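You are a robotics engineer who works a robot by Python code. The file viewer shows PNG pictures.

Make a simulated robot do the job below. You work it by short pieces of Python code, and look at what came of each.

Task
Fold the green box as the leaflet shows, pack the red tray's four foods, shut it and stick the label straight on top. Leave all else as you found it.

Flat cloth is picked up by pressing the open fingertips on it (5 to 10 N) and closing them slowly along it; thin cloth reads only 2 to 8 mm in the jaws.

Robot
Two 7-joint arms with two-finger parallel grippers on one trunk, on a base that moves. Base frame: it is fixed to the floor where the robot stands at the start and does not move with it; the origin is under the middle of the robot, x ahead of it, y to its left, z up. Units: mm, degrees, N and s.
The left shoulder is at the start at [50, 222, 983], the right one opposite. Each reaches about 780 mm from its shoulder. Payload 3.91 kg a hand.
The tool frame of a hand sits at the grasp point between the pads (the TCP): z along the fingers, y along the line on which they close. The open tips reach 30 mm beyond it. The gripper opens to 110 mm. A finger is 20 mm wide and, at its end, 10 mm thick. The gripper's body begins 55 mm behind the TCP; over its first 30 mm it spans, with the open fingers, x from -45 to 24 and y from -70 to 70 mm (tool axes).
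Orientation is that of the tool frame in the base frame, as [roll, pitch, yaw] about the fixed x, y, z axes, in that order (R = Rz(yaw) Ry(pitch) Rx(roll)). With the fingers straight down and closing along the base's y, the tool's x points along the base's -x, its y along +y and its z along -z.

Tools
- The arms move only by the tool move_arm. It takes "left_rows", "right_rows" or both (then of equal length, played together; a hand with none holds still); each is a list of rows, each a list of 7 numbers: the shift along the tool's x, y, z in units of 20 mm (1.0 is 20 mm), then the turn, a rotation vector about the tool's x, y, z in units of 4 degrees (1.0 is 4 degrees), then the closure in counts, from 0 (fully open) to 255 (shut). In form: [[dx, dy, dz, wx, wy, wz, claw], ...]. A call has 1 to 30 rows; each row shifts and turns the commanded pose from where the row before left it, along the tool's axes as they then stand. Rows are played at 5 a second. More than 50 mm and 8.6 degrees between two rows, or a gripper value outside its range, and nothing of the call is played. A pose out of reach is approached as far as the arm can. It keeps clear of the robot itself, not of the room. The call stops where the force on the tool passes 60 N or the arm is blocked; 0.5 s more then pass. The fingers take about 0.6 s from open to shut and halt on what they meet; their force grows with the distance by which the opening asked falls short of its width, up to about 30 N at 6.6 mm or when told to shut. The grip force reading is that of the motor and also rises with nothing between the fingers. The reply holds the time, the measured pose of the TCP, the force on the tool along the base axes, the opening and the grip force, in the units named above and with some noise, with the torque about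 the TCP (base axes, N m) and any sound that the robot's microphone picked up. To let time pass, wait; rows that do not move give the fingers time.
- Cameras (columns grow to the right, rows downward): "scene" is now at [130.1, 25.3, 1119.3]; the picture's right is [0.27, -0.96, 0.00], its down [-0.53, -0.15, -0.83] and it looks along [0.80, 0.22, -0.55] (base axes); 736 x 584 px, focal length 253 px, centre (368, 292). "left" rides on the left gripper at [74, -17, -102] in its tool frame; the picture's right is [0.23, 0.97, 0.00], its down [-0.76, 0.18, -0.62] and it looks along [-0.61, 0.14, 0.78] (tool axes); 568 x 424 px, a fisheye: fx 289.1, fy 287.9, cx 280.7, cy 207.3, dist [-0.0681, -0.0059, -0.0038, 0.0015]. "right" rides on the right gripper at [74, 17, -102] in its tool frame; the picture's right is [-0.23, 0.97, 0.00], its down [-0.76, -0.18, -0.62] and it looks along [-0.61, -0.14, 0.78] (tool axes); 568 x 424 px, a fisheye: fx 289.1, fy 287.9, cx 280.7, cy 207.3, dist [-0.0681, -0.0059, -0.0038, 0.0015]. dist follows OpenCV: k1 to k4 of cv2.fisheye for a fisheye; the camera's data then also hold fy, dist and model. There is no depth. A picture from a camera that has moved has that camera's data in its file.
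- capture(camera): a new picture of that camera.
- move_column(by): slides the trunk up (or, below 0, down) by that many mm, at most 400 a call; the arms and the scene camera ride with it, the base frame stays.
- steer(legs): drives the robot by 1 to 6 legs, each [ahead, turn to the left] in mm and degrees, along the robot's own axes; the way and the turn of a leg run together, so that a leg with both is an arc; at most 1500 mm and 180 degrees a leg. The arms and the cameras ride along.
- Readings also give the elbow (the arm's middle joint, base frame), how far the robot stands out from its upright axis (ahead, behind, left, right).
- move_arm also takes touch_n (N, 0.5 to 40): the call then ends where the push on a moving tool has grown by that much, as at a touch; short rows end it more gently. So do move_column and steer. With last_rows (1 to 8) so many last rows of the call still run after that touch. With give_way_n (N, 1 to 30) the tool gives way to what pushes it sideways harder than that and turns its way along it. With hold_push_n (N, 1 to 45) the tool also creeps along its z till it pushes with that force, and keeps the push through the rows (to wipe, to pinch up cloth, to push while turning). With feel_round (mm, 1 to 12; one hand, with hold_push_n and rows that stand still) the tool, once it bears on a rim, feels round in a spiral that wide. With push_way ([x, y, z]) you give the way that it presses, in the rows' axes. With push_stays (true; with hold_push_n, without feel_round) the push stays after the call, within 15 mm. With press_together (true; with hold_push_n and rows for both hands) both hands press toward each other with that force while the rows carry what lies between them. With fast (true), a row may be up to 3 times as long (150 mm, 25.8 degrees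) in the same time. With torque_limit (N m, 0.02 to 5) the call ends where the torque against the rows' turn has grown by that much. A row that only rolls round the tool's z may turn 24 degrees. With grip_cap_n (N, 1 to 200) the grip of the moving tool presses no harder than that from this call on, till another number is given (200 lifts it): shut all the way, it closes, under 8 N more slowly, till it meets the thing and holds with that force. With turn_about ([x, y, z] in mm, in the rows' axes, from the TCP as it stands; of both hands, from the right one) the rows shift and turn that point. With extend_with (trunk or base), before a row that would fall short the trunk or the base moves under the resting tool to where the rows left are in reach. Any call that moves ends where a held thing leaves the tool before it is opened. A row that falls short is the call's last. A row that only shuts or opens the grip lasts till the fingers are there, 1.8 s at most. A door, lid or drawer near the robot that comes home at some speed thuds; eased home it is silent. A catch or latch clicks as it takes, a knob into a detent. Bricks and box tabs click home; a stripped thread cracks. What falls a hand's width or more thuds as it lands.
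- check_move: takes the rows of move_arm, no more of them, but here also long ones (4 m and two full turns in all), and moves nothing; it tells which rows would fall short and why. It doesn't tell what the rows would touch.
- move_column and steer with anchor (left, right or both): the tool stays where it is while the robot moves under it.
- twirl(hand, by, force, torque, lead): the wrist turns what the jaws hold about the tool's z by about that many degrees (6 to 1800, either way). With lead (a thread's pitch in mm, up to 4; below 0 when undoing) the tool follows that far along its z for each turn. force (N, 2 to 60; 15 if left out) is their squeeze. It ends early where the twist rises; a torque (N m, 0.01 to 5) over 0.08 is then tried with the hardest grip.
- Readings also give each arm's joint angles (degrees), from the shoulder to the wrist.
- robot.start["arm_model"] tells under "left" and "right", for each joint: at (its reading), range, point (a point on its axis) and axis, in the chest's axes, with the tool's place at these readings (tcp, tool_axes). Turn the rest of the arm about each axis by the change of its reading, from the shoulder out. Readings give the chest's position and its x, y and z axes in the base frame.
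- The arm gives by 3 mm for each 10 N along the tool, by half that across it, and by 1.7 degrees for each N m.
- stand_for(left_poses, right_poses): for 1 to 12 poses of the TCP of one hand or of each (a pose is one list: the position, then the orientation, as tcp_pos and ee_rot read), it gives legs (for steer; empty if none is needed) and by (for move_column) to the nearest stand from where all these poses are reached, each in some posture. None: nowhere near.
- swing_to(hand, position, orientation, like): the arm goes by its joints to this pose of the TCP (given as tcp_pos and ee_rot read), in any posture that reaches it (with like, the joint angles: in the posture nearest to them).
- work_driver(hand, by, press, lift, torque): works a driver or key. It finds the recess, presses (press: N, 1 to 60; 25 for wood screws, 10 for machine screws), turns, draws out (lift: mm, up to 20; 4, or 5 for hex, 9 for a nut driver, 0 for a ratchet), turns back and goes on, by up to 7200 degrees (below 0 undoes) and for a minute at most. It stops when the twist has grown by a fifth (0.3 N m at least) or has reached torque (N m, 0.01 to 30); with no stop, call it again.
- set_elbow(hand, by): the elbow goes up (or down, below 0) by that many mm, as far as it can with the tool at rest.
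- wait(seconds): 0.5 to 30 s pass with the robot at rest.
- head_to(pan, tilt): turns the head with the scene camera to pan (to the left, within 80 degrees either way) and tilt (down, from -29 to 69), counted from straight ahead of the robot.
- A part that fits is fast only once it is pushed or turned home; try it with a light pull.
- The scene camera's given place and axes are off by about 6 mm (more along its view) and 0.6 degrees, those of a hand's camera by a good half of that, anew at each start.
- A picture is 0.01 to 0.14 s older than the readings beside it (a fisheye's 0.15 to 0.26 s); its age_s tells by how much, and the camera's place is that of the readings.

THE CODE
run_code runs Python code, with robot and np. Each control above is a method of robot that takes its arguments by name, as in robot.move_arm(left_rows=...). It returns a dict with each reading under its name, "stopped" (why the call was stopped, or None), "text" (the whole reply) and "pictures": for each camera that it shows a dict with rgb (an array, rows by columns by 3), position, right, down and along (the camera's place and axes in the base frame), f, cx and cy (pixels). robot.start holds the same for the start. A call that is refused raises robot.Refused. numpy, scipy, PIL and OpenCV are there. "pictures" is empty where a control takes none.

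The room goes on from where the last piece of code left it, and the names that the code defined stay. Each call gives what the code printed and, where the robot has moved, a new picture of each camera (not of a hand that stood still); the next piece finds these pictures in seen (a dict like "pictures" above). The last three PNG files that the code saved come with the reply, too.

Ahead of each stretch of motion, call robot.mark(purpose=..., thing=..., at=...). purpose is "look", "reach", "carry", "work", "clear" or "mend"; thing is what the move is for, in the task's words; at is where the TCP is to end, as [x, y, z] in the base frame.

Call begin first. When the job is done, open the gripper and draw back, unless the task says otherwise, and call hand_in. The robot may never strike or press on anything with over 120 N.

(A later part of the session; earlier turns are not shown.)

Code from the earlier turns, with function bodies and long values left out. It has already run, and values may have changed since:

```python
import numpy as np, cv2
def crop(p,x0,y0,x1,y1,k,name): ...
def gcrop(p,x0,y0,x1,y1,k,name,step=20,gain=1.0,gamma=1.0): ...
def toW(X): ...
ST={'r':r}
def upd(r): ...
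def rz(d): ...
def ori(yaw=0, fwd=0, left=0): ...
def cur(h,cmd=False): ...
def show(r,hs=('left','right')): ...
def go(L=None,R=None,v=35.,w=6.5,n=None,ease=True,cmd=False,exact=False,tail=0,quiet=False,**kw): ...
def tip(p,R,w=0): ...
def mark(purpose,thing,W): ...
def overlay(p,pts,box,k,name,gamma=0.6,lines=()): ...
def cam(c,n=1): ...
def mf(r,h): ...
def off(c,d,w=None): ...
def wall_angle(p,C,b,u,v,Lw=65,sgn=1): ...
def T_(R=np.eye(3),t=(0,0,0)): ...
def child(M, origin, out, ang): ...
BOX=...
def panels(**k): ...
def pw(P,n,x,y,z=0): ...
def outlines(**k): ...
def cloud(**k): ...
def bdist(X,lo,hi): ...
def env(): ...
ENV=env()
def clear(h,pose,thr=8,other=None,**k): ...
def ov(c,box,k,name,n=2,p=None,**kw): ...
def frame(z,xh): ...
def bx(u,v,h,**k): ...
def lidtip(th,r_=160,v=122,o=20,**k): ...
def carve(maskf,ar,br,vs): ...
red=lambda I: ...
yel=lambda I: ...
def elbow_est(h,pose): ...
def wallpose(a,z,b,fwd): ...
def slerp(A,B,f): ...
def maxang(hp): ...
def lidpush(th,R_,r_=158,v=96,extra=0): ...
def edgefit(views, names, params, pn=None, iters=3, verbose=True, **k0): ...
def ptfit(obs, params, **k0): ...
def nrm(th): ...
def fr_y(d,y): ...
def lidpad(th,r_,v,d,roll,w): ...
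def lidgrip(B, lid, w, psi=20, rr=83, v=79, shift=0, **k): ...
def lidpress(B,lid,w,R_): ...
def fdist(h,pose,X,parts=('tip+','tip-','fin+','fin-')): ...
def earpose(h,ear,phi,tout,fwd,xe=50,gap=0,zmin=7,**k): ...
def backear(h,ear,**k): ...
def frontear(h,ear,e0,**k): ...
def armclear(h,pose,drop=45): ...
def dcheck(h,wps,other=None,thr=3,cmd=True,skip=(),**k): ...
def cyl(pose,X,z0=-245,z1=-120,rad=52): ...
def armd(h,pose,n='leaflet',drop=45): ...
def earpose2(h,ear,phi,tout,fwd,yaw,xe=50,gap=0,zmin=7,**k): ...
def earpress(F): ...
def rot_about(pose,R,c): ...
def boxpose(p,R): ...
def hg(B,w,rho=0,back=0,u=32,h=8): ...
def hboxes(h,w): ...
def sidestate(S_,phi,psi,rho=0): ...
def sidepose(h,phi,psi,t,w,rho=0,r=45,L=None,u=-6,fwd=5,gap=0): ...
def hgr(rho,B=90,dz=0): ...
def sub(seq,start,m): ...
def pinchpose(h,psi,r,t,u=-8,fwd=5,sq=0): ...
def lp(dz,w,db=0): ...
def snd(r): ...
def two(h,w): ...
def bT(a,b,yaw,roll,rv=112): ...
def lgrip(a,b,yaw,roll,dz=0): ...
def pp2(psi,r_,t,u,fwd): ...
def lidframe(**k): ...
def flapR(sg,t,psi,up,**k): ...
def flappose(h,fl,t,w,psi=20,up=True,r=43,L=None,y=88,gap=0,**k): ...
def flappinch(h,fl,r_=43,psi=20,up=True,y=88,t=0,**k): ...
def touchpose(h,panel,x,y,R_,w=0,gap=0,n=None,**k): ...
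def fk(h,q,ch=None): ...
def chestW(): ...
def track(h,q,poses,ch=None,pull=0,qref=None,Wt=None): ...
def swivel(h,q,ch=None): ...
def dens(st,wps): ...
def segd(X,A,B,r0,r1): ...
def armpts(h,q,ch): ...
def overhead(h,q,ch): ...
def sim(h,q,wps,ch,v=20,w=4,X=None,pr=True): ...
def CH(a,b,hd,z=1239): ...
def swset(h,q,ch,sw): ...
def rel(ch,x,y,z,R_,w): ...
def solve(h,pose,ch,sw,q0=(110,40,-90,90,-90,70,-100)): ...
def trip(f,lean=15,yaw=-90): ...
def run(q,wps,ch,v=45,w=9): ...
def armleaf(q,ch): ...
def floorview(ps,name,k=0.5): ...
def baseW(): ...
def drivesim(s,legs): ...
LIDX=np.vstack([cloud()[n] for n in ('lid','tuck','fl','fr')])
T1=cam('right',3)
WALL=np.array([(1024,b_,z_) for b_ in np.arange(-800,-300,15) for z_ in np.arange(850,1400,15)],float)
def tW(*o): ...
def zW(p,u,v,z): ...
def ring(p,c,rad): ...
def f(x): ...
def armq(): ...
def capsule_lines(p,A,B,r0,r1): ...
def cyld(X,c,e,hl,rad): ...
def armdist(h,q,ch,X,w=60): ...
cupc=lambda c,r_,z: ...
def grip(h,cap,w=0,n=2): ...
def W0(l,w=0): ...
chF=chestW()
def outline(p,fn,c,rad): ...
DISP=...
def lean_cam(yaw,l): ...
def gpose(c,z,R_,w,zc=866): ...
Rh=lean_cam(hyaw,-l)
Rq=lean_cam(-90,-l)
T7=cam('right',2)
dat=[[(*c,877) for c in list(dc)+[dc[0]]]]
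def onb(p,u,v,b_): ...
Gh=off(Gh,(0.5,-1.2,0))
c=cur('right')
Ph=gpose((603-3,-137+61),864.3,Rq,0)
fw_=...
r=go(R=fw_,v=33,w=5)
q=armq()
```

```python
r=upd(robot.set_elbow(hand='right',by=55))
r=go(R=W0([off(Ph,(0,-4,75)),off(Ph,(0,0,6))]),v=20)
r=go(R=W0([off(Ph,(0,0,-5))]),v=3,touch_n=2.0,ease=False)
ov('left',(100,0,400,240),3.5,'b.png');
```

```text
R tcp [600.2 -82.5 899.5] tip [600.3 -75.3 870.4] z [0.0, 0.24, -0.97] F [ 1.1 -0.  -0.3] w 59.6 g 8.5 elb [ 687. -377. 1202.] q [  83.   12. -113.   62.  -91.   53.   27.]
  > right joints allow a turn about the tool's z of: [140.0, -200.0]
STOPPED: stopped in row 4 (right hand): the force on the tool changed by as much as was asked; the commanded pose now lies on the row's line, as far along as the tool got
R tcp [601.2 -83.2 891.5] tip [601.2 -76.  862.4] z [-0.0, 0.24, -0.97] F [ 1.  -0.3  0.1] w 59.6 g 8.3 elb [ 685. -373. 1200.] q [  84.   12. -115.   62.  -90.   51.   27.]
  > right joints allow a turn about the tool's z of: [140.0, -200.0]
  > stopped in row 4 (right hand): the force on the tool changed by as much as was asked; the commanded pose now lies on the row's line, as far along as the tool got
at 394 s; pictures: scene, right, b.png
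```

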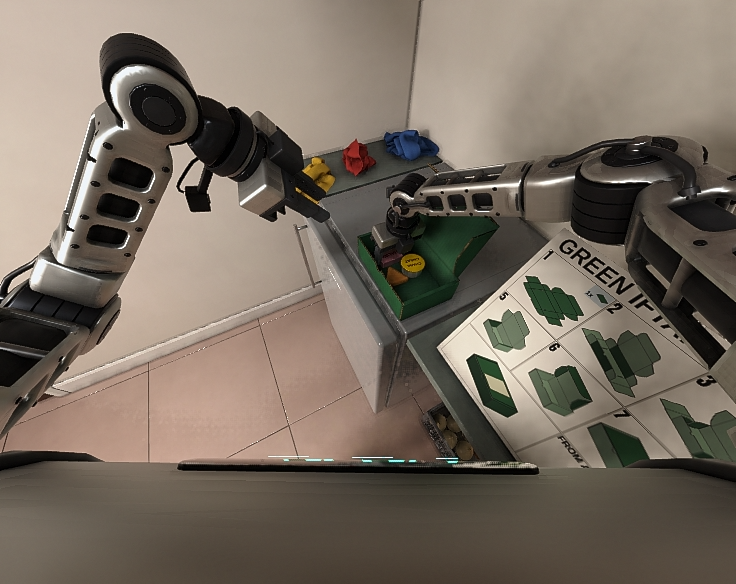

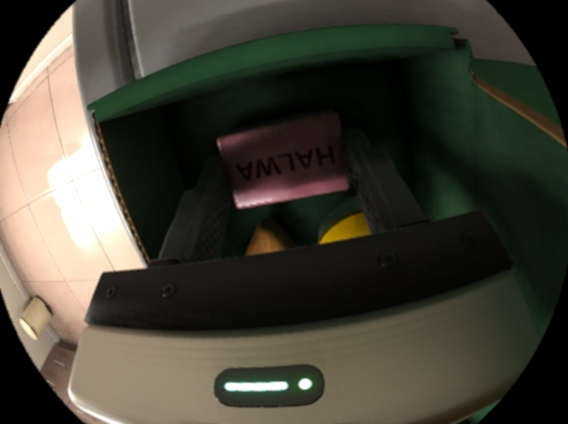

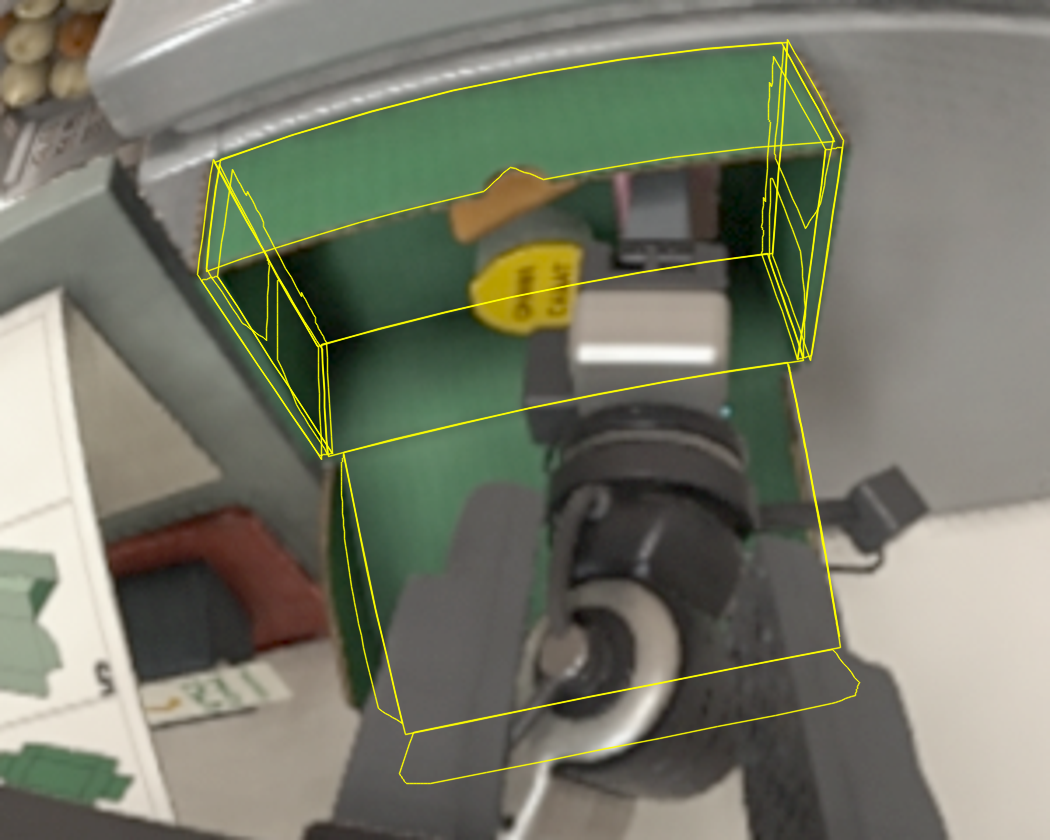

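```python
DC=np.array([922.8,-694.3]); dyaw=-116.7; l=15
Rd=lean_cam(dyaw,l); Gd=gpose(DC,860,Rd,104)
c0=cur('right',True); c0=(c0[0],c0[1],74)
back=[off(c0,(0,-6,80)),tip((602,-105,1025),lean_cam(-90,-10),78),tip((638,-200,1112),lean_cam(-90,-3),90),tip((718,-268,1140),ori(-92,0),100),tip((790,-320,1135),ori(-95,0),104),tip((865,-460,1095),lean_cam(-104,3),104),tip((915,-630,1000),lean_cam(-114,12),104)]
qs=sim('right',armq(),back,chF,X=np.vstack([DISP,LIDX,WALL]))
Rq=lean_cam(-90,l); Pd=gpose((603,-137-62),860,Rq,84)
fw_=[off(Gd,-Rd[:,2]*60,84),tip((915,-630,1000),lean_cam(-114,12),84),tip((865,-460,1095),lean_cam(-104,5),84),tip((790,-320,1138),lean_cam(-95,3),84),tip((715,-262,1143),lean_cam(-92,3),84),tip((636,-220,1112),lean_cam(-90,8),84),tip((600,-192,1020),Rq,84),off(Pd,(0,2,80)),Pd]
for sw in (None,-3):
    q2=qs[-1] if sw is None else swset('right',qs[-1],chF,sw); print('sw',sw)
    sim('right',q2,[off(Gd,-Rd[:,2]*60),Gd]+fw_,chF,X=np.vstack([DISP,LIDX,WALL]))
print([clear('right',p_,thr=10,other=cur('left')) for p_ in sub(fw_[5:],fw_[4],2)])
```

```text
tip [601. -82. 942.] q [  93.   16. -113.   72.  -87.   58.   30.] sw 20 elb [ 706. -388. 1250.] min leaf arm/hand, over, X [ 40. 182. 146.  16.] err 0
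tip [ 602. -105. 1025.] q [ 102.   19. -109.   78.  -80.   69.   29.] sw 19 elb [ 716. -403. 1296.] min leaf arm/hand, over, X [ 83. 175. 100.  18.] err 0
tip [ 638. -200. 1112.] q [ 114.   34. -107.   93.  -72.   84.   28.] sw 16 elb [ 757. -474. 1342.] min leaf arm/hand, over, X [127. 119.  54.   9.] err 0
tip [ 718. -268. 1140.] q [ 120.   49. -108.   96.  -71.   93.   20.] sw 11 elb [ 788. -547. 1340.] min leaf arm/hand, over, X [139.  77.  42.  47.] err 0
tip [ 790. -320. 1135.] q [ 121.   61. -110.   96.  -74.   96.   12.] sw 6 elb [ 803. -606. 1320.] min leaf arm/hand, over, X [126.  24.  43.  79.] err 0
tip [ 865. -460. 1095.] q [ 125.   87. -113.  103.  -85.  104.    3.] sw -6 elb [ 794. -722. 1256.] min leaf arm/hand, over, X [88. 21. 51. 92.] err 0
tip [ 915. -630. 1000.] q [ 120.  109. -115.   97. -102.  106.  -14.] sw -9 elb [ 743. -804. 1195.] min leaf arm/hand, over, X [29. 79. 97. 16.] err 0
sw None
tip [ 929. -682.  918.] q [ 118.  110. -127.   87. -104.   93.  -19.] sw 2 elb [ 737. -811. 1190.] min leaf arm/hand, over, X [ 23. 125. 154.  -2.] err 0
tip [ 922. -696.  860.] q [ 119.  109. -140.   83. -102.   81.  -20.] sw 11 elb [ 738. -808. 1187.] min leaf arm/hand, over, X [ 14. 159. 154.  -2.] err 0
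tip [ 929. -682.  918.] q [ 117.  110. -127.   87. -104.   93.  -19.] sw 2 elb [ 737. -811. 1191.] min leaf arm/hand, over, X [ 17. 155. 154.  -2.] err 0
tip [ 915. -630. 1000.] q [ 120.  109. -115.   97. -101.  106.  -14.] sw -9 elb [ 743. -805. 1196.] min leaf arm/hand, over, X [ 25. 121. 154.  -0.] err 0
tip [ 865. -460. 1095.] q [ 125.   85. -113.  101.  -85.  105.    3.] sw -5 elb [ 797. -716. 1260.] min leaf arm/hand, over, X [33. 84. 88. 24.] err 0
tip [ 790. -320. 1138.] q [ 121.   59. -111.   94.  -73.   99.   11.] sw 7 elb [ 801. -595. 1324.] min leaf arm/hand, over, X [ 96.  30.  44. 100.] err 0
tip [ 715. -262. 1143.] q [ 119.   45. -108.   92.  -69.   95.   19.] sw 12 elb [ 782. -531. 1344.] min leaf arm/hand, over, X [132.  33.  39.  78.] err 0
tip [ 636. -220. 1112.] q [ 114.   30. -108.   87.  -66.   93.   26.] sw 18 elb [ 745. -456. 1343.] min leaf arm/hand, over, X [144.  77.  46.  39.] err 0
tip [ 600. -192. 1020.] q [ 102.   17. -112.   75.  -67.   90.   26.] sw 21 elb [ 708. -395. 1296.] min leaf arm/hand, over, X [120. 114.  59.  13.] err 0
tip [ 603. -199.  940.] q [  94.   17. -115.   74.  -72.   82.   25.] sw 22 elb [ 709. -390. 1255.] min leaf arm/hand, over, X [ 77. 116. 108.  15.] err 0
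tip [ 603. -201.  860.] q [  85.   14. -118.   67.  -76.   75.   23.] sw 23 elb [ 695. -381. 1208.] min leaf arm/hand, over, X [ 33. 114. 150.  10.] err 0
sw -3
tip [ 929. -682.  918.] q [ 104.  107. -120.   87.  -98.   87.  -18.] sw 10 elb [ 743. -808. 1215.] min leaf arm/hand, over, X [ 43. 125. 154.  -2.] err 0
tip [ 922. -696.  860.] q [ 103.  104. -132.   83.  -95.   74.  -19.] sw 21 elb [ 750. -800. 1216.] min leaf arm/hand, over, X [ 40. 159. 154.  -2.] err 0
tip [ 929. -682.  918.] q [ 104.  107. -120.   87.  -98.   87.  -18.] sw 10 elb [ 743. -808. 1216.] min leaf arm/hand, over, X [ 40. 155. 154.  -2.] err 0
tip [ 915. -630. 1000.] q [ 107.  107. -107.   97.  -98.  102.  -13.] sw -3 elb [ 745. -807. 1216.] min leaf arm/hand, over, X [ 44. 121. 154.  -0.] err 0
tip [ 865. -460. 1095.] q [ 113.   85. -101.  101.  -85.  107.    3.] sw -7 elb [ 797. -715. 1255.] min leaf arm/hand, over, X [51. 84. 88. 24.] err 0
tip [ 790. -320. 1138.] q [113.  60. -99.  94. -77. 103.  12.] sw 0 elb [ 806. -592. 1303.] min leaf arm/hand, over, X [ 91.  30.  44. 100.] err 0
tip [ 715. -262. 1143.] q [111.  46. -97.  92. -74. 100.  21.] sw 5 elb [ 789. -526. 1319.] min leaf arm/hand, over, X [119.  33.  39.  78.] err 0
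tip [ 636. -220. 1112.] q [107.  31. -98.  87. -72.  99.  28.] sw 9 elb [ 753. -453. 1317.] min leaf arm/hand, over, X [129.  77.  46.  39.] err 0
tip [ 600. -192. 1020.] q [  97.   19. -103.   75.  -74.   95.   27.] sw 12 elb [ 715. -397. 1272.] min leaf arm/hand, over, X [100. 114.  86.  13.] err 0
tip [ 603. -199.  940.] q [  89.   19. -107.   74.  -79.   87.   27.] sw 13 elb [ 715. -396. 1232.] min leaf arm/hand, over, X [ 56. 116. 132.  15.] err 0
tip [ 603. -201.  860.] q [  81.   15. -110.   67.  -83.   80.   24.] sw 14 elb [ 701. -389. 1189.] min leaf arm/hand, over, X [ 13. 114. 154.  10.] err 0
['', '', '', '', '', '', '', 'tip+/base 6; tip-/base 6; cam/fl 10; tip+/table 7; tip-/table 7']
at 394 s; pictures: none, as the robot has not moved
```

```python
WALL[:,0]=1041
l=14; Rd=lean_cam(-115.5,l); Gd=gpose(DC,860,Rd,104)
back[2]=tip((632,-205,1112),lean_cam(-90,-3),84); back[3]=tip((712,-262,1142),ori(-92,0),96); back[4]=tip((795,-310,1138),ori(-95,0),104)
mark('clear','halwa',back[0][0])
r=go(R=[c0]*2,exact=True,cmd=True,quiet=True)
mark('reach','dates',Gd[0])
r=go(R=back,v=34,w=4)
T8=cam('right',2)
overlay(T8,[],(100,0,480,260),3,'a.png',lines=dat);
ov('scene',(340,160,520,330),6,'b.png');
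q=armq(); sim('right',q,[off(Gd,-Rd[:,2]*60),Gd],chF,X=WALL);
```

```text
R tcp [ 917.2 -624.2 1025.8] tip [ 914.5 -629.8  996.5] z [-0.09, -0.19, -0.98] F [-0.   0.7  0.6] w 103.3 g 0.0 elb [ 745. -805. 1202.] q [ 117.  108. -114.   96. -100.  105.  -14.]
  > right joints allow a turn about the tool's z of: [180.0, -150.0]
tip [ 928. -683.  918.] q [ 114.  110. -125.   88. -103.   91.  -20.] sw 3 elb [ 734. -814. 1195.] min leaf arm/hand, over, X [ 25. 125. 154.   9.] err 0
tip [ 922. -696.  860.] q [ 115.  109. -137.   84. -101.   79.  -20.] sw 13 elb [ 738. -810. 1192.] min leaf arm/hand, over, X [ 18. 157. 154.  10.] err 0
at 401 s; pictures: scene, right, a.png, b.png
```

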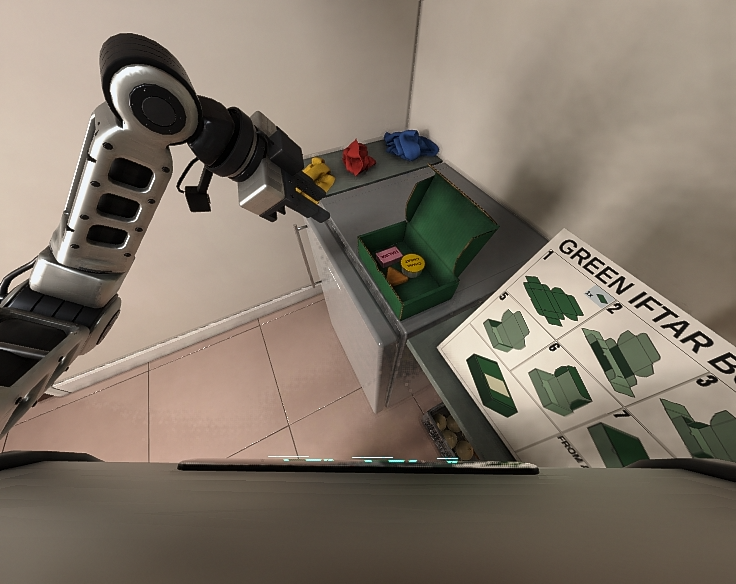

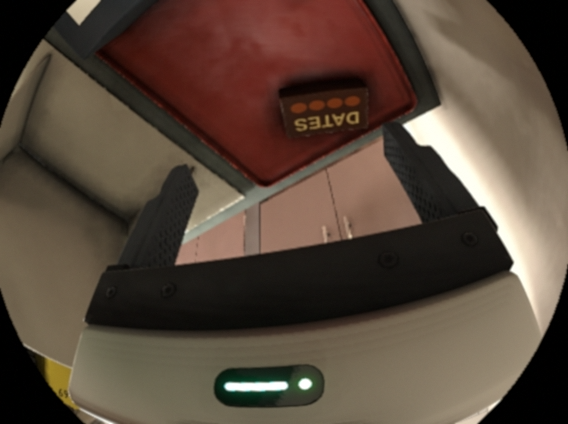

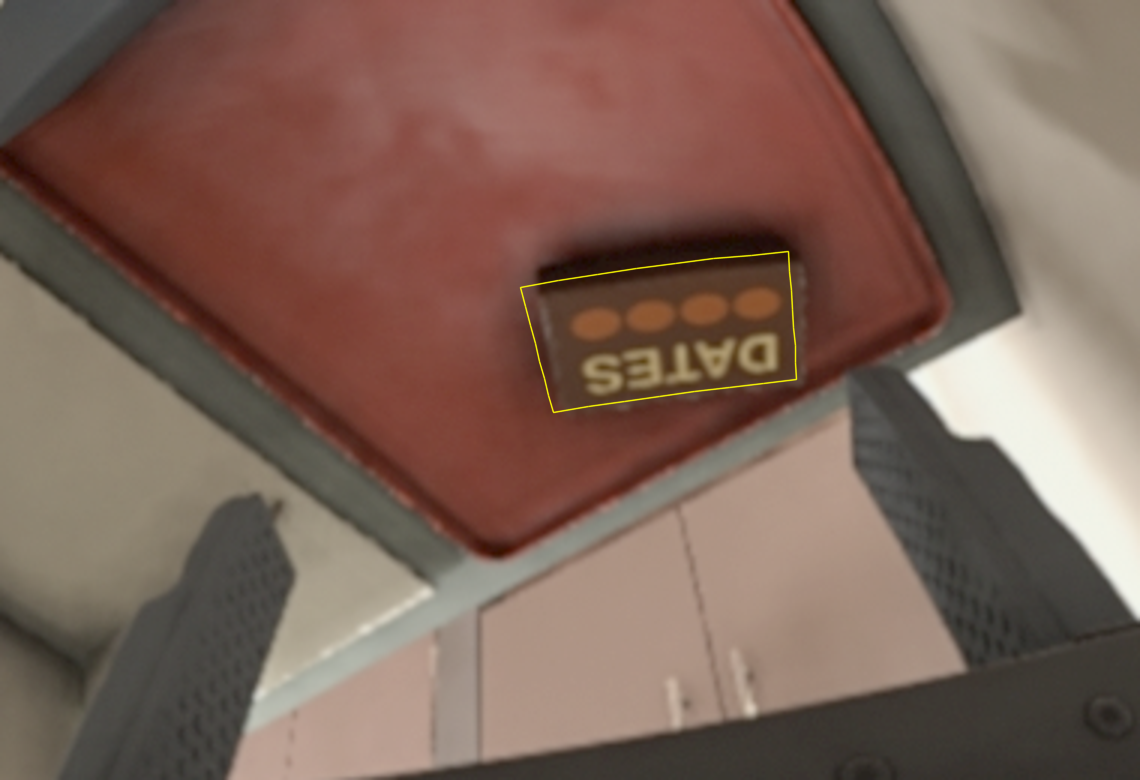

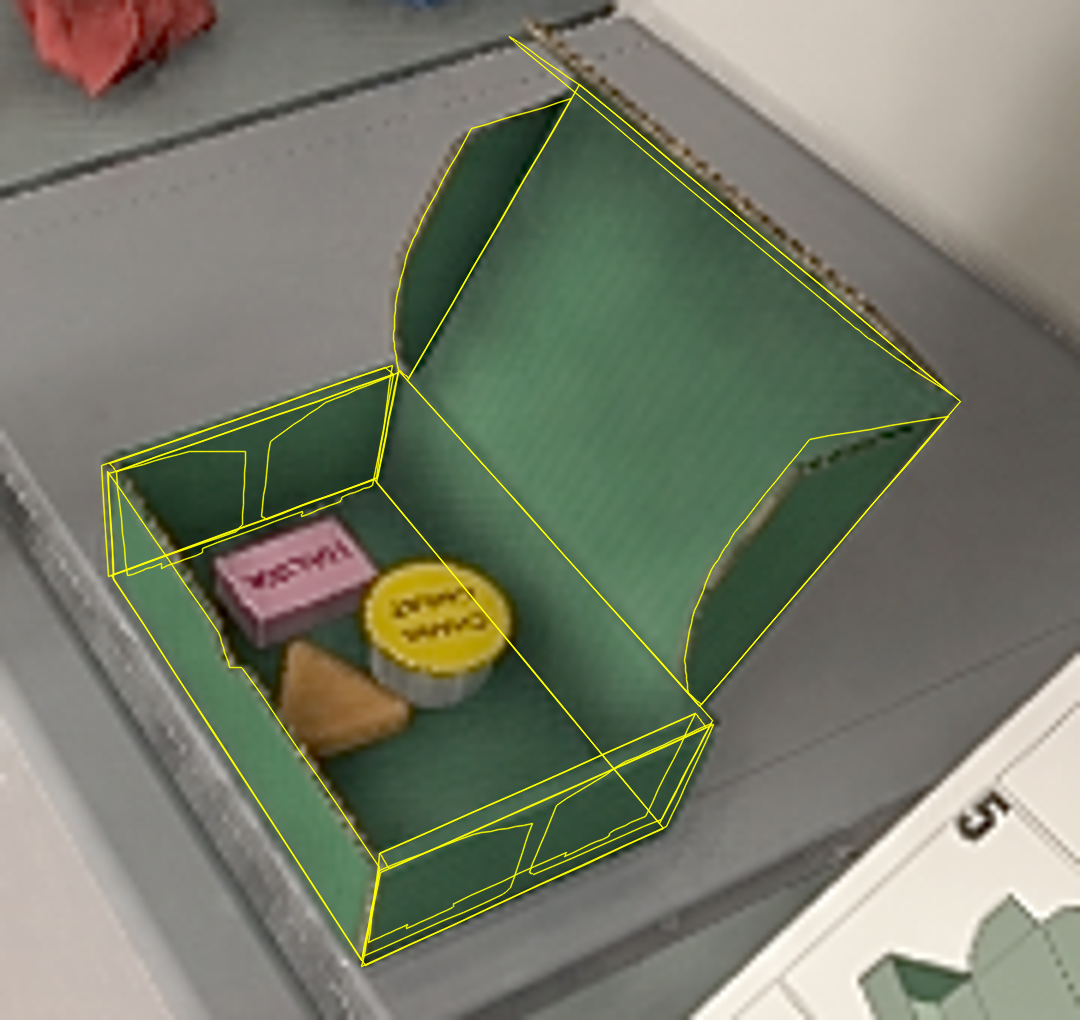

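```python
DC=np.array([925.0,-697.0]); Gd=gpose(DC,861,Rd,104)
r=go(R=[off(Gd,-Rd[:,2]*60),off(Gd,-Rd[:,2]*18),Gd],v=22,w=3)
print(np.round(armdist('right',armq(),chestW(),ENV['leaflet'])))
crop(cam('right',2),100,0,480,300,3,'a.png')
r=grip('right',10)
```

```text
R tcp [ 928.2 -691.8  891.8] tip [ 925.2 -698.5  862.7] z [-0.1, -0.22, -0.97] F [-1.3  0.5 -0.5] w 103.3 g 0.1 elb [ 744. -805. 1206.] q [ 105.  107. -131.   84.  -98.   76.  -20.]
  > right joints allow a turn about the tool's z of: [190.0, -150.0]
[ 32. 172.]
R tcp [ 928.2 -691.8  891.9] tip [ 925.2 -698.5  862.8] z [-0.1, -0.22, -0.97] F [0.2 0.4 0. ] w 85.0 g 8.8 elb [ 744. -805. 1206.] q [ 105.  107. -131.   84.  -98.   76.  -20.]
  > right joints allow a turn about the tool's z of: [190.0, -150.0]
at 405 s; pictures: scene, right, a.png
```

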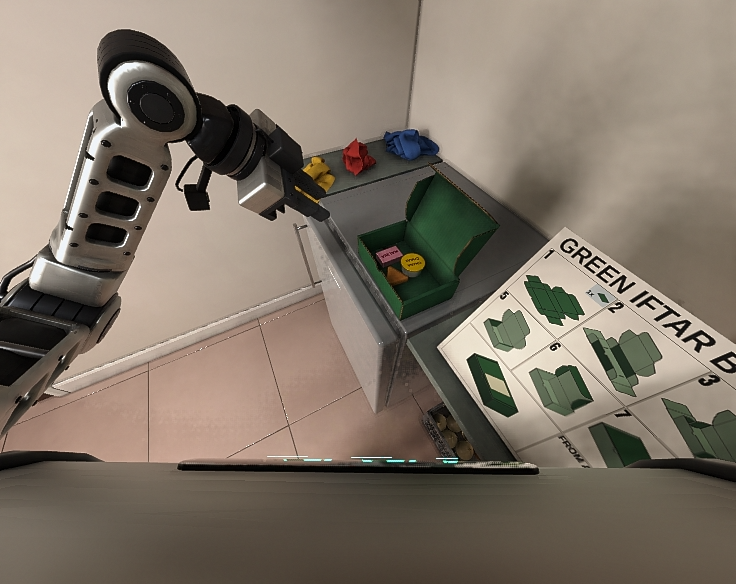

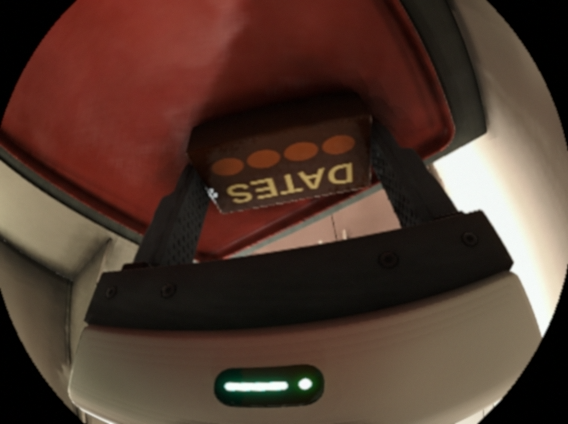

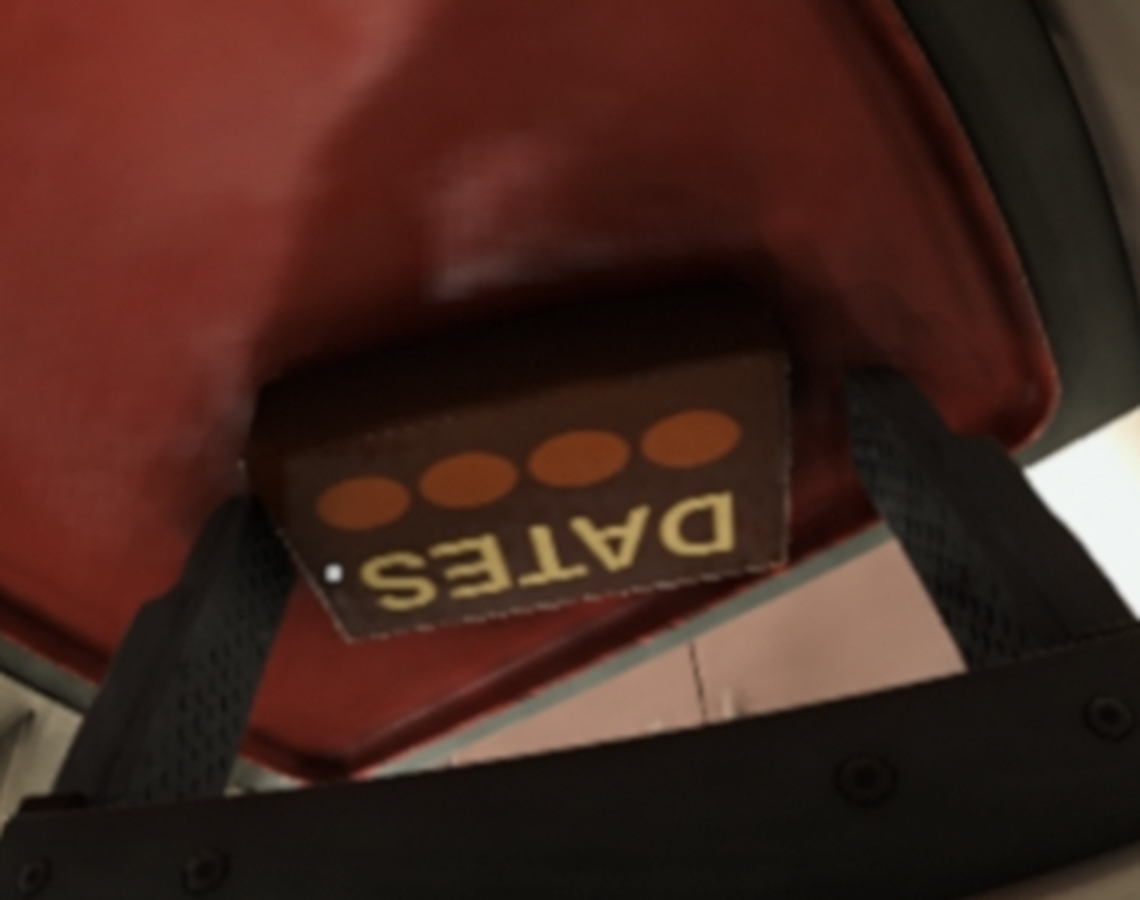

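```python
c=cur('right'); Rq=lean_cam(-90,l); Pd=gpose((603,-137-61),862.5,Rq,0)
fw_=W0([off(c,(-3,12,60)),tip((910,-630,1000),lean_cam(-113,11)),tip((865,-460,1095),lean_cam(-104,5)),tip((795,-315,1140),lean_cam(-95,3)),tip((715,-262,1145),lean_cam(-92,3)),tip((630,-222,1115),lean_cam(-90,7)),tip((600,-194,1020),Rq)])
qs=sim('right',armq(),fw_,chF,X=np.vstack([DISP,LIDX,WALL]))
mark('carry','dates',Pd[0])
r=go(R=fw_,v=33,w=5)
q=armq(); sim('right',q,[Pd],chF,X=LIDX)
for sw in (15,20):
    q2=swset('right',q,chF,sw); print(sw,np.round(armpts('right',q2,chF)[3]-armpts('right',q,chF)[3])); sim('right',q2,[Pd],chF,X=LIDX)
ov('right',(0,0,568,300),2.4,'a.png');
```

```text
tip [ 922. -686.  923.] q [ 105.  110. -119.   90. -100.   89.  -19.] sw 7 elb [ 732. -820. 1210.] min leaf arm/hand, over, X [ 34. 144. 154.  12.] err 0
tip [ 910. -630. 1000.] q [ 108.  109. -107.   99.  -98.  102.  -14.] sw -4 elb [ 740. -812. 1212.] min leaf arm/hand, over, X [ 39. 115. 154.  17.] err 0
tip [ 865. -460. 1095.] q [ 114.   85. -102.  101.  -85.  106.    3.] sw -6 elb [ 797. -715. 1256.] min leaf arm/hand, over, X [48. 91. 88. 40.] err 0
tip [ 795. -315. 1140.] q [113.  59. -99.  92. -77. 103.  11.] sw 1 elb [ 805. -587. 1306.] min leaf arm/hand, over, X [ 91.  67.  42. 108.] err 0
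tip [ 715. -262. 1145.] q [112.  46. -98.  92. -73. 100.  21.] sw 5 elb [ 788. -527. 1322.] min leaf arm/hand, over, X [121.  52.  37.  80.] err 0
tip [ 630. -222. 1115.] q [108.  32. -99.  89. -71.  98.  30.] sw 10 elb [ 754. -456. 1321.] min leaf arm/hand, over, X [131.  78.  43.  57.] err 0
tip [ 600. -194. 1020.] q [  97.   20. -103.   77.  -74.   94.   28.] sw 13 elb [ 719. -401. 1274.] min leaf arm/hand, over, X [102. 116.  82.  32.] err 0
R tcp [ 598.3 -189.3 1049.3] tip [ 598.3 -196.6 1020.2] z [0.0, -0.24, -0.97] F [-0.7  0.4  0.1] w 85.0 g 9.2 elb [ 722. -398. 1273.] q [  97.   20. -103.   78.  -74.   94.   29.]
  > right joints allow a turn about the tool's z of: [160.0, -200.0]
tip [ 603. -199.  862.] q [  81.   16. -110.   68.  -83.   79.   25.] sw 14 elb [ 703. -391. 1192.] min leaf arm/hand, over, X [ 15. 114. 132.  11.] err 0
15 [-1.  0.  6.]
tip [ 603. -199.  862.] q [  83.   16. -112.   68.  -82.   78.   25.] sw 16 elb [ 702. -389. 1196.] min leaf arm/hand, over, X [ 20. 114. 126.  11.] err 0
20 [-6.  1. 20.]
tip [ 603. -199.  862.] q [  85.   14. -117.   68.  -77.   75.   24.] sw 21 elb [ 699. -384. 1208.] min leaf arm/hand, over, X [ 31. 114. 112.  11.] err 0
at 411 s; pictures: scene, right, a.png
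```

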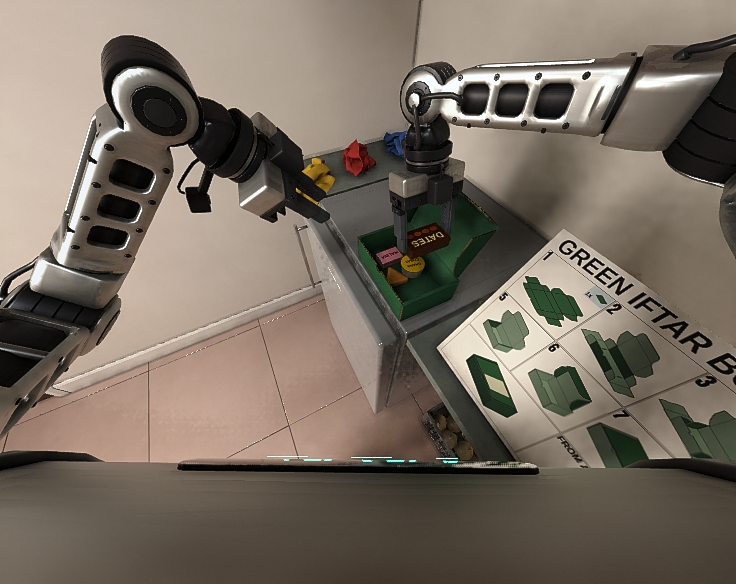

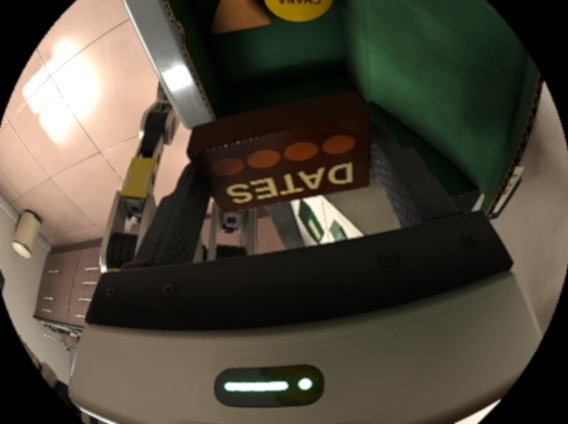

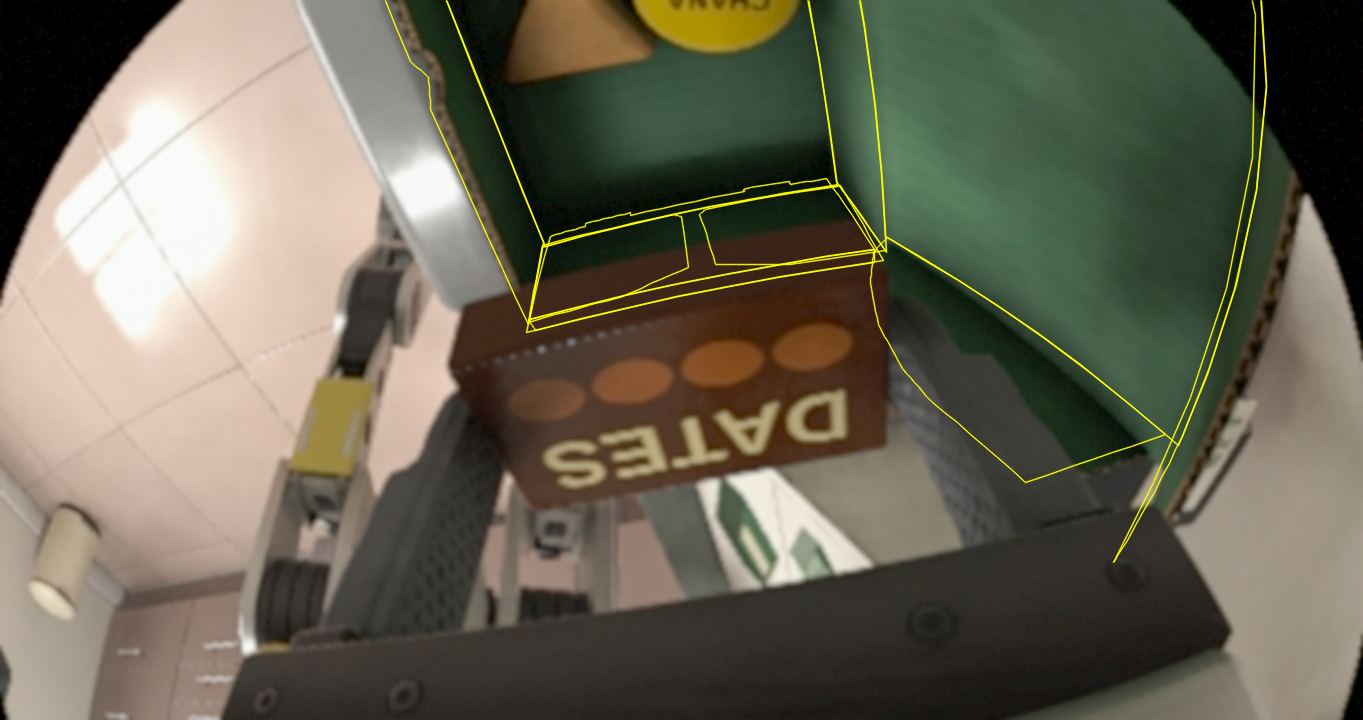

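```python
r=upd(robot.set_elbow(hand='right',by=16))
Pd=gpose((603.8,-137-61.5),862.5,Rq,0)
r=go(R=W0([off(Pd,(0,1,68))]),v=22)
r=go(R=W0([off(Pd,(0,0,-5))]),v=5,touch_n=2.5,ease=False)
ov('left',(100,0,400,240),3.5,'b.png');
```

```text
R tcp [ 601.5 -189.6  960.6] tip [ 601.5 -196.9  931.5] z [0.0, -0.24, -0.97] F [ 0.1 -0.1 -1.1] w 85.0 g 8.3 elb [ 714. -390. 1246.] q [  92.   18. -113.   75.  -75.   81.   26.]
  > right joints allow a turn about the tool's z of: [150.0, -200.0]
STOPPED: stopped in row 15 (right hand): the force on the tool changed by as much as was asked; the commanded pose now lies on the row's line, as far along as the tool got
R tcp [ 606.2 -193.   891.5] tip [ 606.3 -200.3  862.4] z [0.0, -0.24, -0.97] F [-0.8 -0.3  0.2] w 85.0 g 8.7 elb [ 700. -385. 1206.] q [  86.   15. -117.   69.  -77.   75.   24.]
  > right joints allow a turn about the tool's z of: [150.0, -190.0]
  > stopped in row 15 (right hand): the force on the tool changed by as much as was asked; the commanded pose now lies on the row's line, as far along as the tool got
at 417 s; pictures: scene, right, b.png
```

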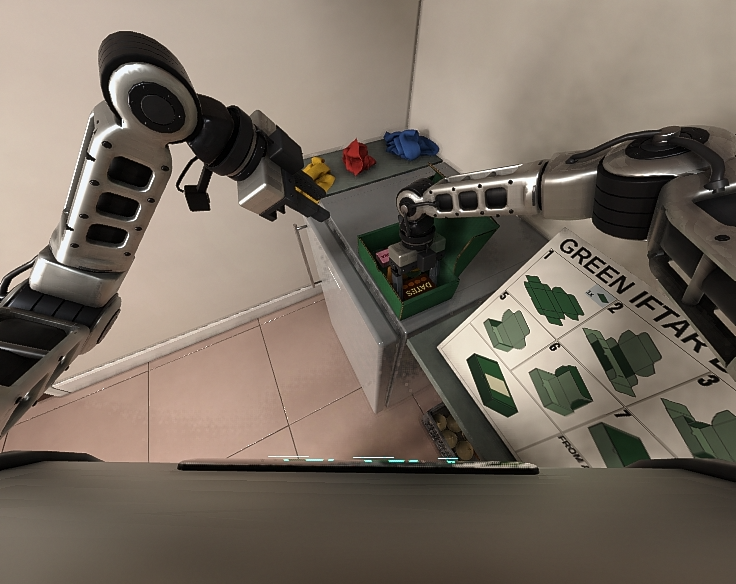

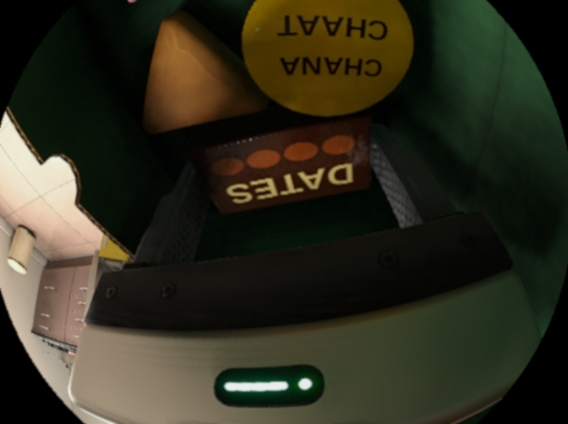

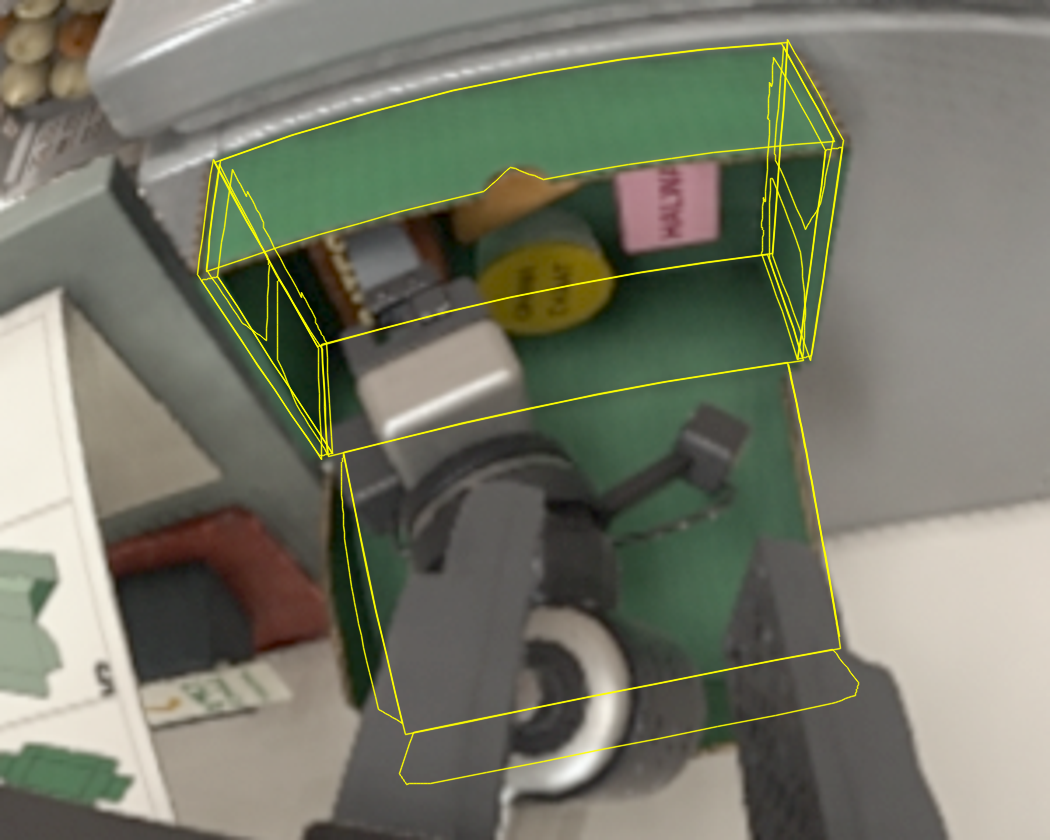

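```python
BOX.update(a=603.5,tuck=72,fr=93)
LIDX=np.vstack([cloud()[n] for n in ('lid','tuck','fl','fr')])
def Rlid(lam): return ori(-90,-np.interp(lam,[-24,10,60,90],[14,16,14,8]))
def lidpose(lam,gap=0,y=None,v=-22,**k):
    y=np.interp(lam,[-24,20,60,90],[112,110,106,108]) if y is None else y
    return touchpose('right','lid',y,v,Rlid(lam),0,gap,lid=lam,**k)
for lam in (-21,-10,10,30,50,65,80,90):
    p_=lidpose(lam,B=90); print(lam,np.round(p_[0]+30*p_[1][:,2],1),clear('right',p_,thr=10,lid=lam,B=90))
c0=cur('right',True); c0=(c0[0],c0[1],94)
pre=lidpose(-24,gap=9)
wR=[off(c0,(-2,3,70)),tip((603,-194,1020),lean_cam(-90,11),70),tip((640,-185,1103),lean_cam(-90,3),20),tip((725,-170,1112),ori(-90,-8),0),tip((762,-162,1070),Rlid(-24),0),pre]
sim('right',armq(),wR+[lidpose(l_,B=90) for l_ in (0,30,60,90)],chF,X=LIDX)
RL=rz(22)@ori(0,58); print(RL[:,2],RL[:,0])
LW=tip((470,-155,1010),RL,0)
sim('left',ST['r']['left_joint angles'],[LW,tip((525,-128,985),RL,0),tip((552,-125,940),RL,0)],chF)
print(np.round(pre[0]+30*pre[1][:,2]),clear('right',pre,thr=12),'|',clear('left',tip((552,-125,945),RL,0),other=lidpose(68,B=90),lid=68,tuck=109,B=90))
```

```text
-21 [ 731.3 -159.  1013.3] tip-/lid 7; fin-/lid 1; tip-/tuck 9; fin-/tuck 1
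-10 [ 707.1 -159.  1023. ] tip-/lid 5; fin-/lid 1; tip-/tuck 8; fin-/tuck 2
10 [ 663.2 -159.  1026.5] tip-/lid 1; fin-/lid 3; tip-/tuck 8; fin-/tuck 3
30 [ 625.8 -159.  1014.9] tip+/lid 10; tip-/lid 1; fin-/lid 10
50 [ 594.4 -159.   989.4] tip+/lid 7; tip-/lid 1
65 [ 577.6 -159.   964.1] tip+/lid 4; tip-/lid 1
80 [ 567.  -159.   935.6] tip+/lid 1; tip-/lid 1
90 [ 564.5 -159.   918.5] tip+/lid 1; tip-/lid 3
tip [ 604. -197.  932.] q [  93.   17. -114.   74.  -74.   81.   26.] sw 21 elb [ 711. -392. 1249.] min leaf arm/hand, over, X [ 42. 114. 147.   8.] err 0
tip [ 603. -194. 1020.] q [ 103.   21. -110.   80.  -70.   86.   28.] sw 20 elb [ 721. -408. 1297.] min leaf arm/hand, over, X [ 80. 116.  99.  17.] err 0
tip [ 640. -185. 1103.] q [ 111.   28. -107.   82.  -70.   89.   24.] sw 17 elb [ 740. -444. 1334.] min leaf arm/hand, over, X [128. 122.  62.  41.] err 0
tip [ 725. -170. 1112.] q [ 107.   32. -104.   65.  -67.   91.    4.] sw 12 elb [ 757. -458. 1316.] min leaf arm/hand, over, X [132. 136.  66.  29.] err 0
tip [ 762. -162. 1070.] q [ 100.   31. -104.   51.  -64.   91.   -8.] sw 11 elb [ 755. -445. 1284.] min leaf arm/hand, over, X [108. 139.  87.  37.] err 0
tip [ 755. -159. 1001.] q [  94.   30. -105.   52.  -65.   84.   -8.] sw 13 elb [ 756. -440. 1253.] min leaf arm/hand, over, X [ 77. 131. 120.  10.] err 0
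tip [ 684. -159. 1027.] q [  97.   31. -104.   67.  -65.   81.    5.] sw 12 elb [ 758. -446. 1270.] min leaf arm/hand, over, X [ 82. 132. 126.  -7.] err 0
tip [ 626. -159. 1015.] q [  97.   29. -105.   75.  -66.   76.   15.] sw 13 elb [ 751. -436. 1270.] min leaf arm/hand, over, X [ 94. 132. 125.  -7.] err 0
tip [ 583. -159.  972.] q [  94.   25. -107.   79.  -70.   70.   22.] sw 14 elb [ 739. -420. 1255.] min leaf arm/hand, over, X [ 74. 132. 129.  -6.] err 0
tip [ 564. -159.  918.] q [  91.   19. -112.   79.  -77.   65.   29.] sw 18 elb [ 719. -399. 1239.] min leaf arm/hand, over, X [ 58. 132. 146.  22.] err 0
[ 0.8  0.3 -0.5] [-0.5 -0.2 -0.8]
tip [ 470. -155. 1010.] q [ 15.  25. -33. 130.  26. -66.  10.] sw -58 elb [  55. -286.  981.] min leaf arm/hand, over, X [340. 236. 232.] err 0
tip [ 525. -128.  985.] q [ 21.  18. -37. 115.  23. -61.   7.] sw -61 elb [ 103. -276.  978.] min leaf arm/hand, over, X [291. 201. 337.] err 0
tip [ 552. -125.  940.] q [ 20.  14. -40. 105.  20. -53.   5.] sw -64 elb [ 119. -287.  972.] min leaf arm/hand, over, X [251. 167. 347.] err 0
[ 755. -159. 1001.] fin-/lid 10; fin-/tuck 10 | tip+/lid 6; tip-/lid 4; fin+/lid 7; fin-/lid 3; tip+/tuck -3; tip-/tuck -5; fin+/tuck 6; fin-/tuck 1; tip-/other tip+ 23; tip-/other tip- 17; fin-/other tip- 16; tip-/other fin- 25; fin-/other fin- 22; body/other body 21
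at 417 s; pictures: none, as the robot has not moved
```

```python
mark('clear','dates',wR[1][0])
r=go(R=[c0]*2,exact=True,cmd=True,quiet=True)
r=go(R=wR[:1],v=24,quiet=True,cmd=True)
mark('reach','lid of the green box',pre[0])
r=go(L=[LW],R=wR[1:],v=28,w=4)
S_=cam('scene',3); L_=cam('left',2); R_=cam('right',2)
ov('scene',(340,160,520,330),6,'a.png',p=S_); ov('left',(100,0,480,280),3,'b.png',p=L_); ov('right',(0,0,480,280),2.6,'c.png',p=R_);
```

```text
L tcp [ 447.4 -165.1 1026.3] tip [ 471.  -155.7 1010.4] z [0.79, 0.31, -0.53] F [-0.7 -0.2  0.9] w 0.2 g 22.9 elb [  55. -283.  981.] q [ 15.  25. -33. 130.  26. -67.  10.]
R tcp [ 762.2 -159.2 1030.8] tip [ 754.8 -159.2 1001.7] z [-0.25, 0.0, -0.97] F [ 0.7 -0.2  3.8] w 40.9 g 0.0 elb [ 754. -439. 1249.] q [  93.   30. -103.   52.  -67.   84.   -8.]
  > left joints allow a turn about the tool's z of: [300.0, -70.0]
  > right joints allow a turn about the tool's z of: [190.0, -160.0]
at 424 s; pictures: scene, right, left, a.png, b.png, c.png
```

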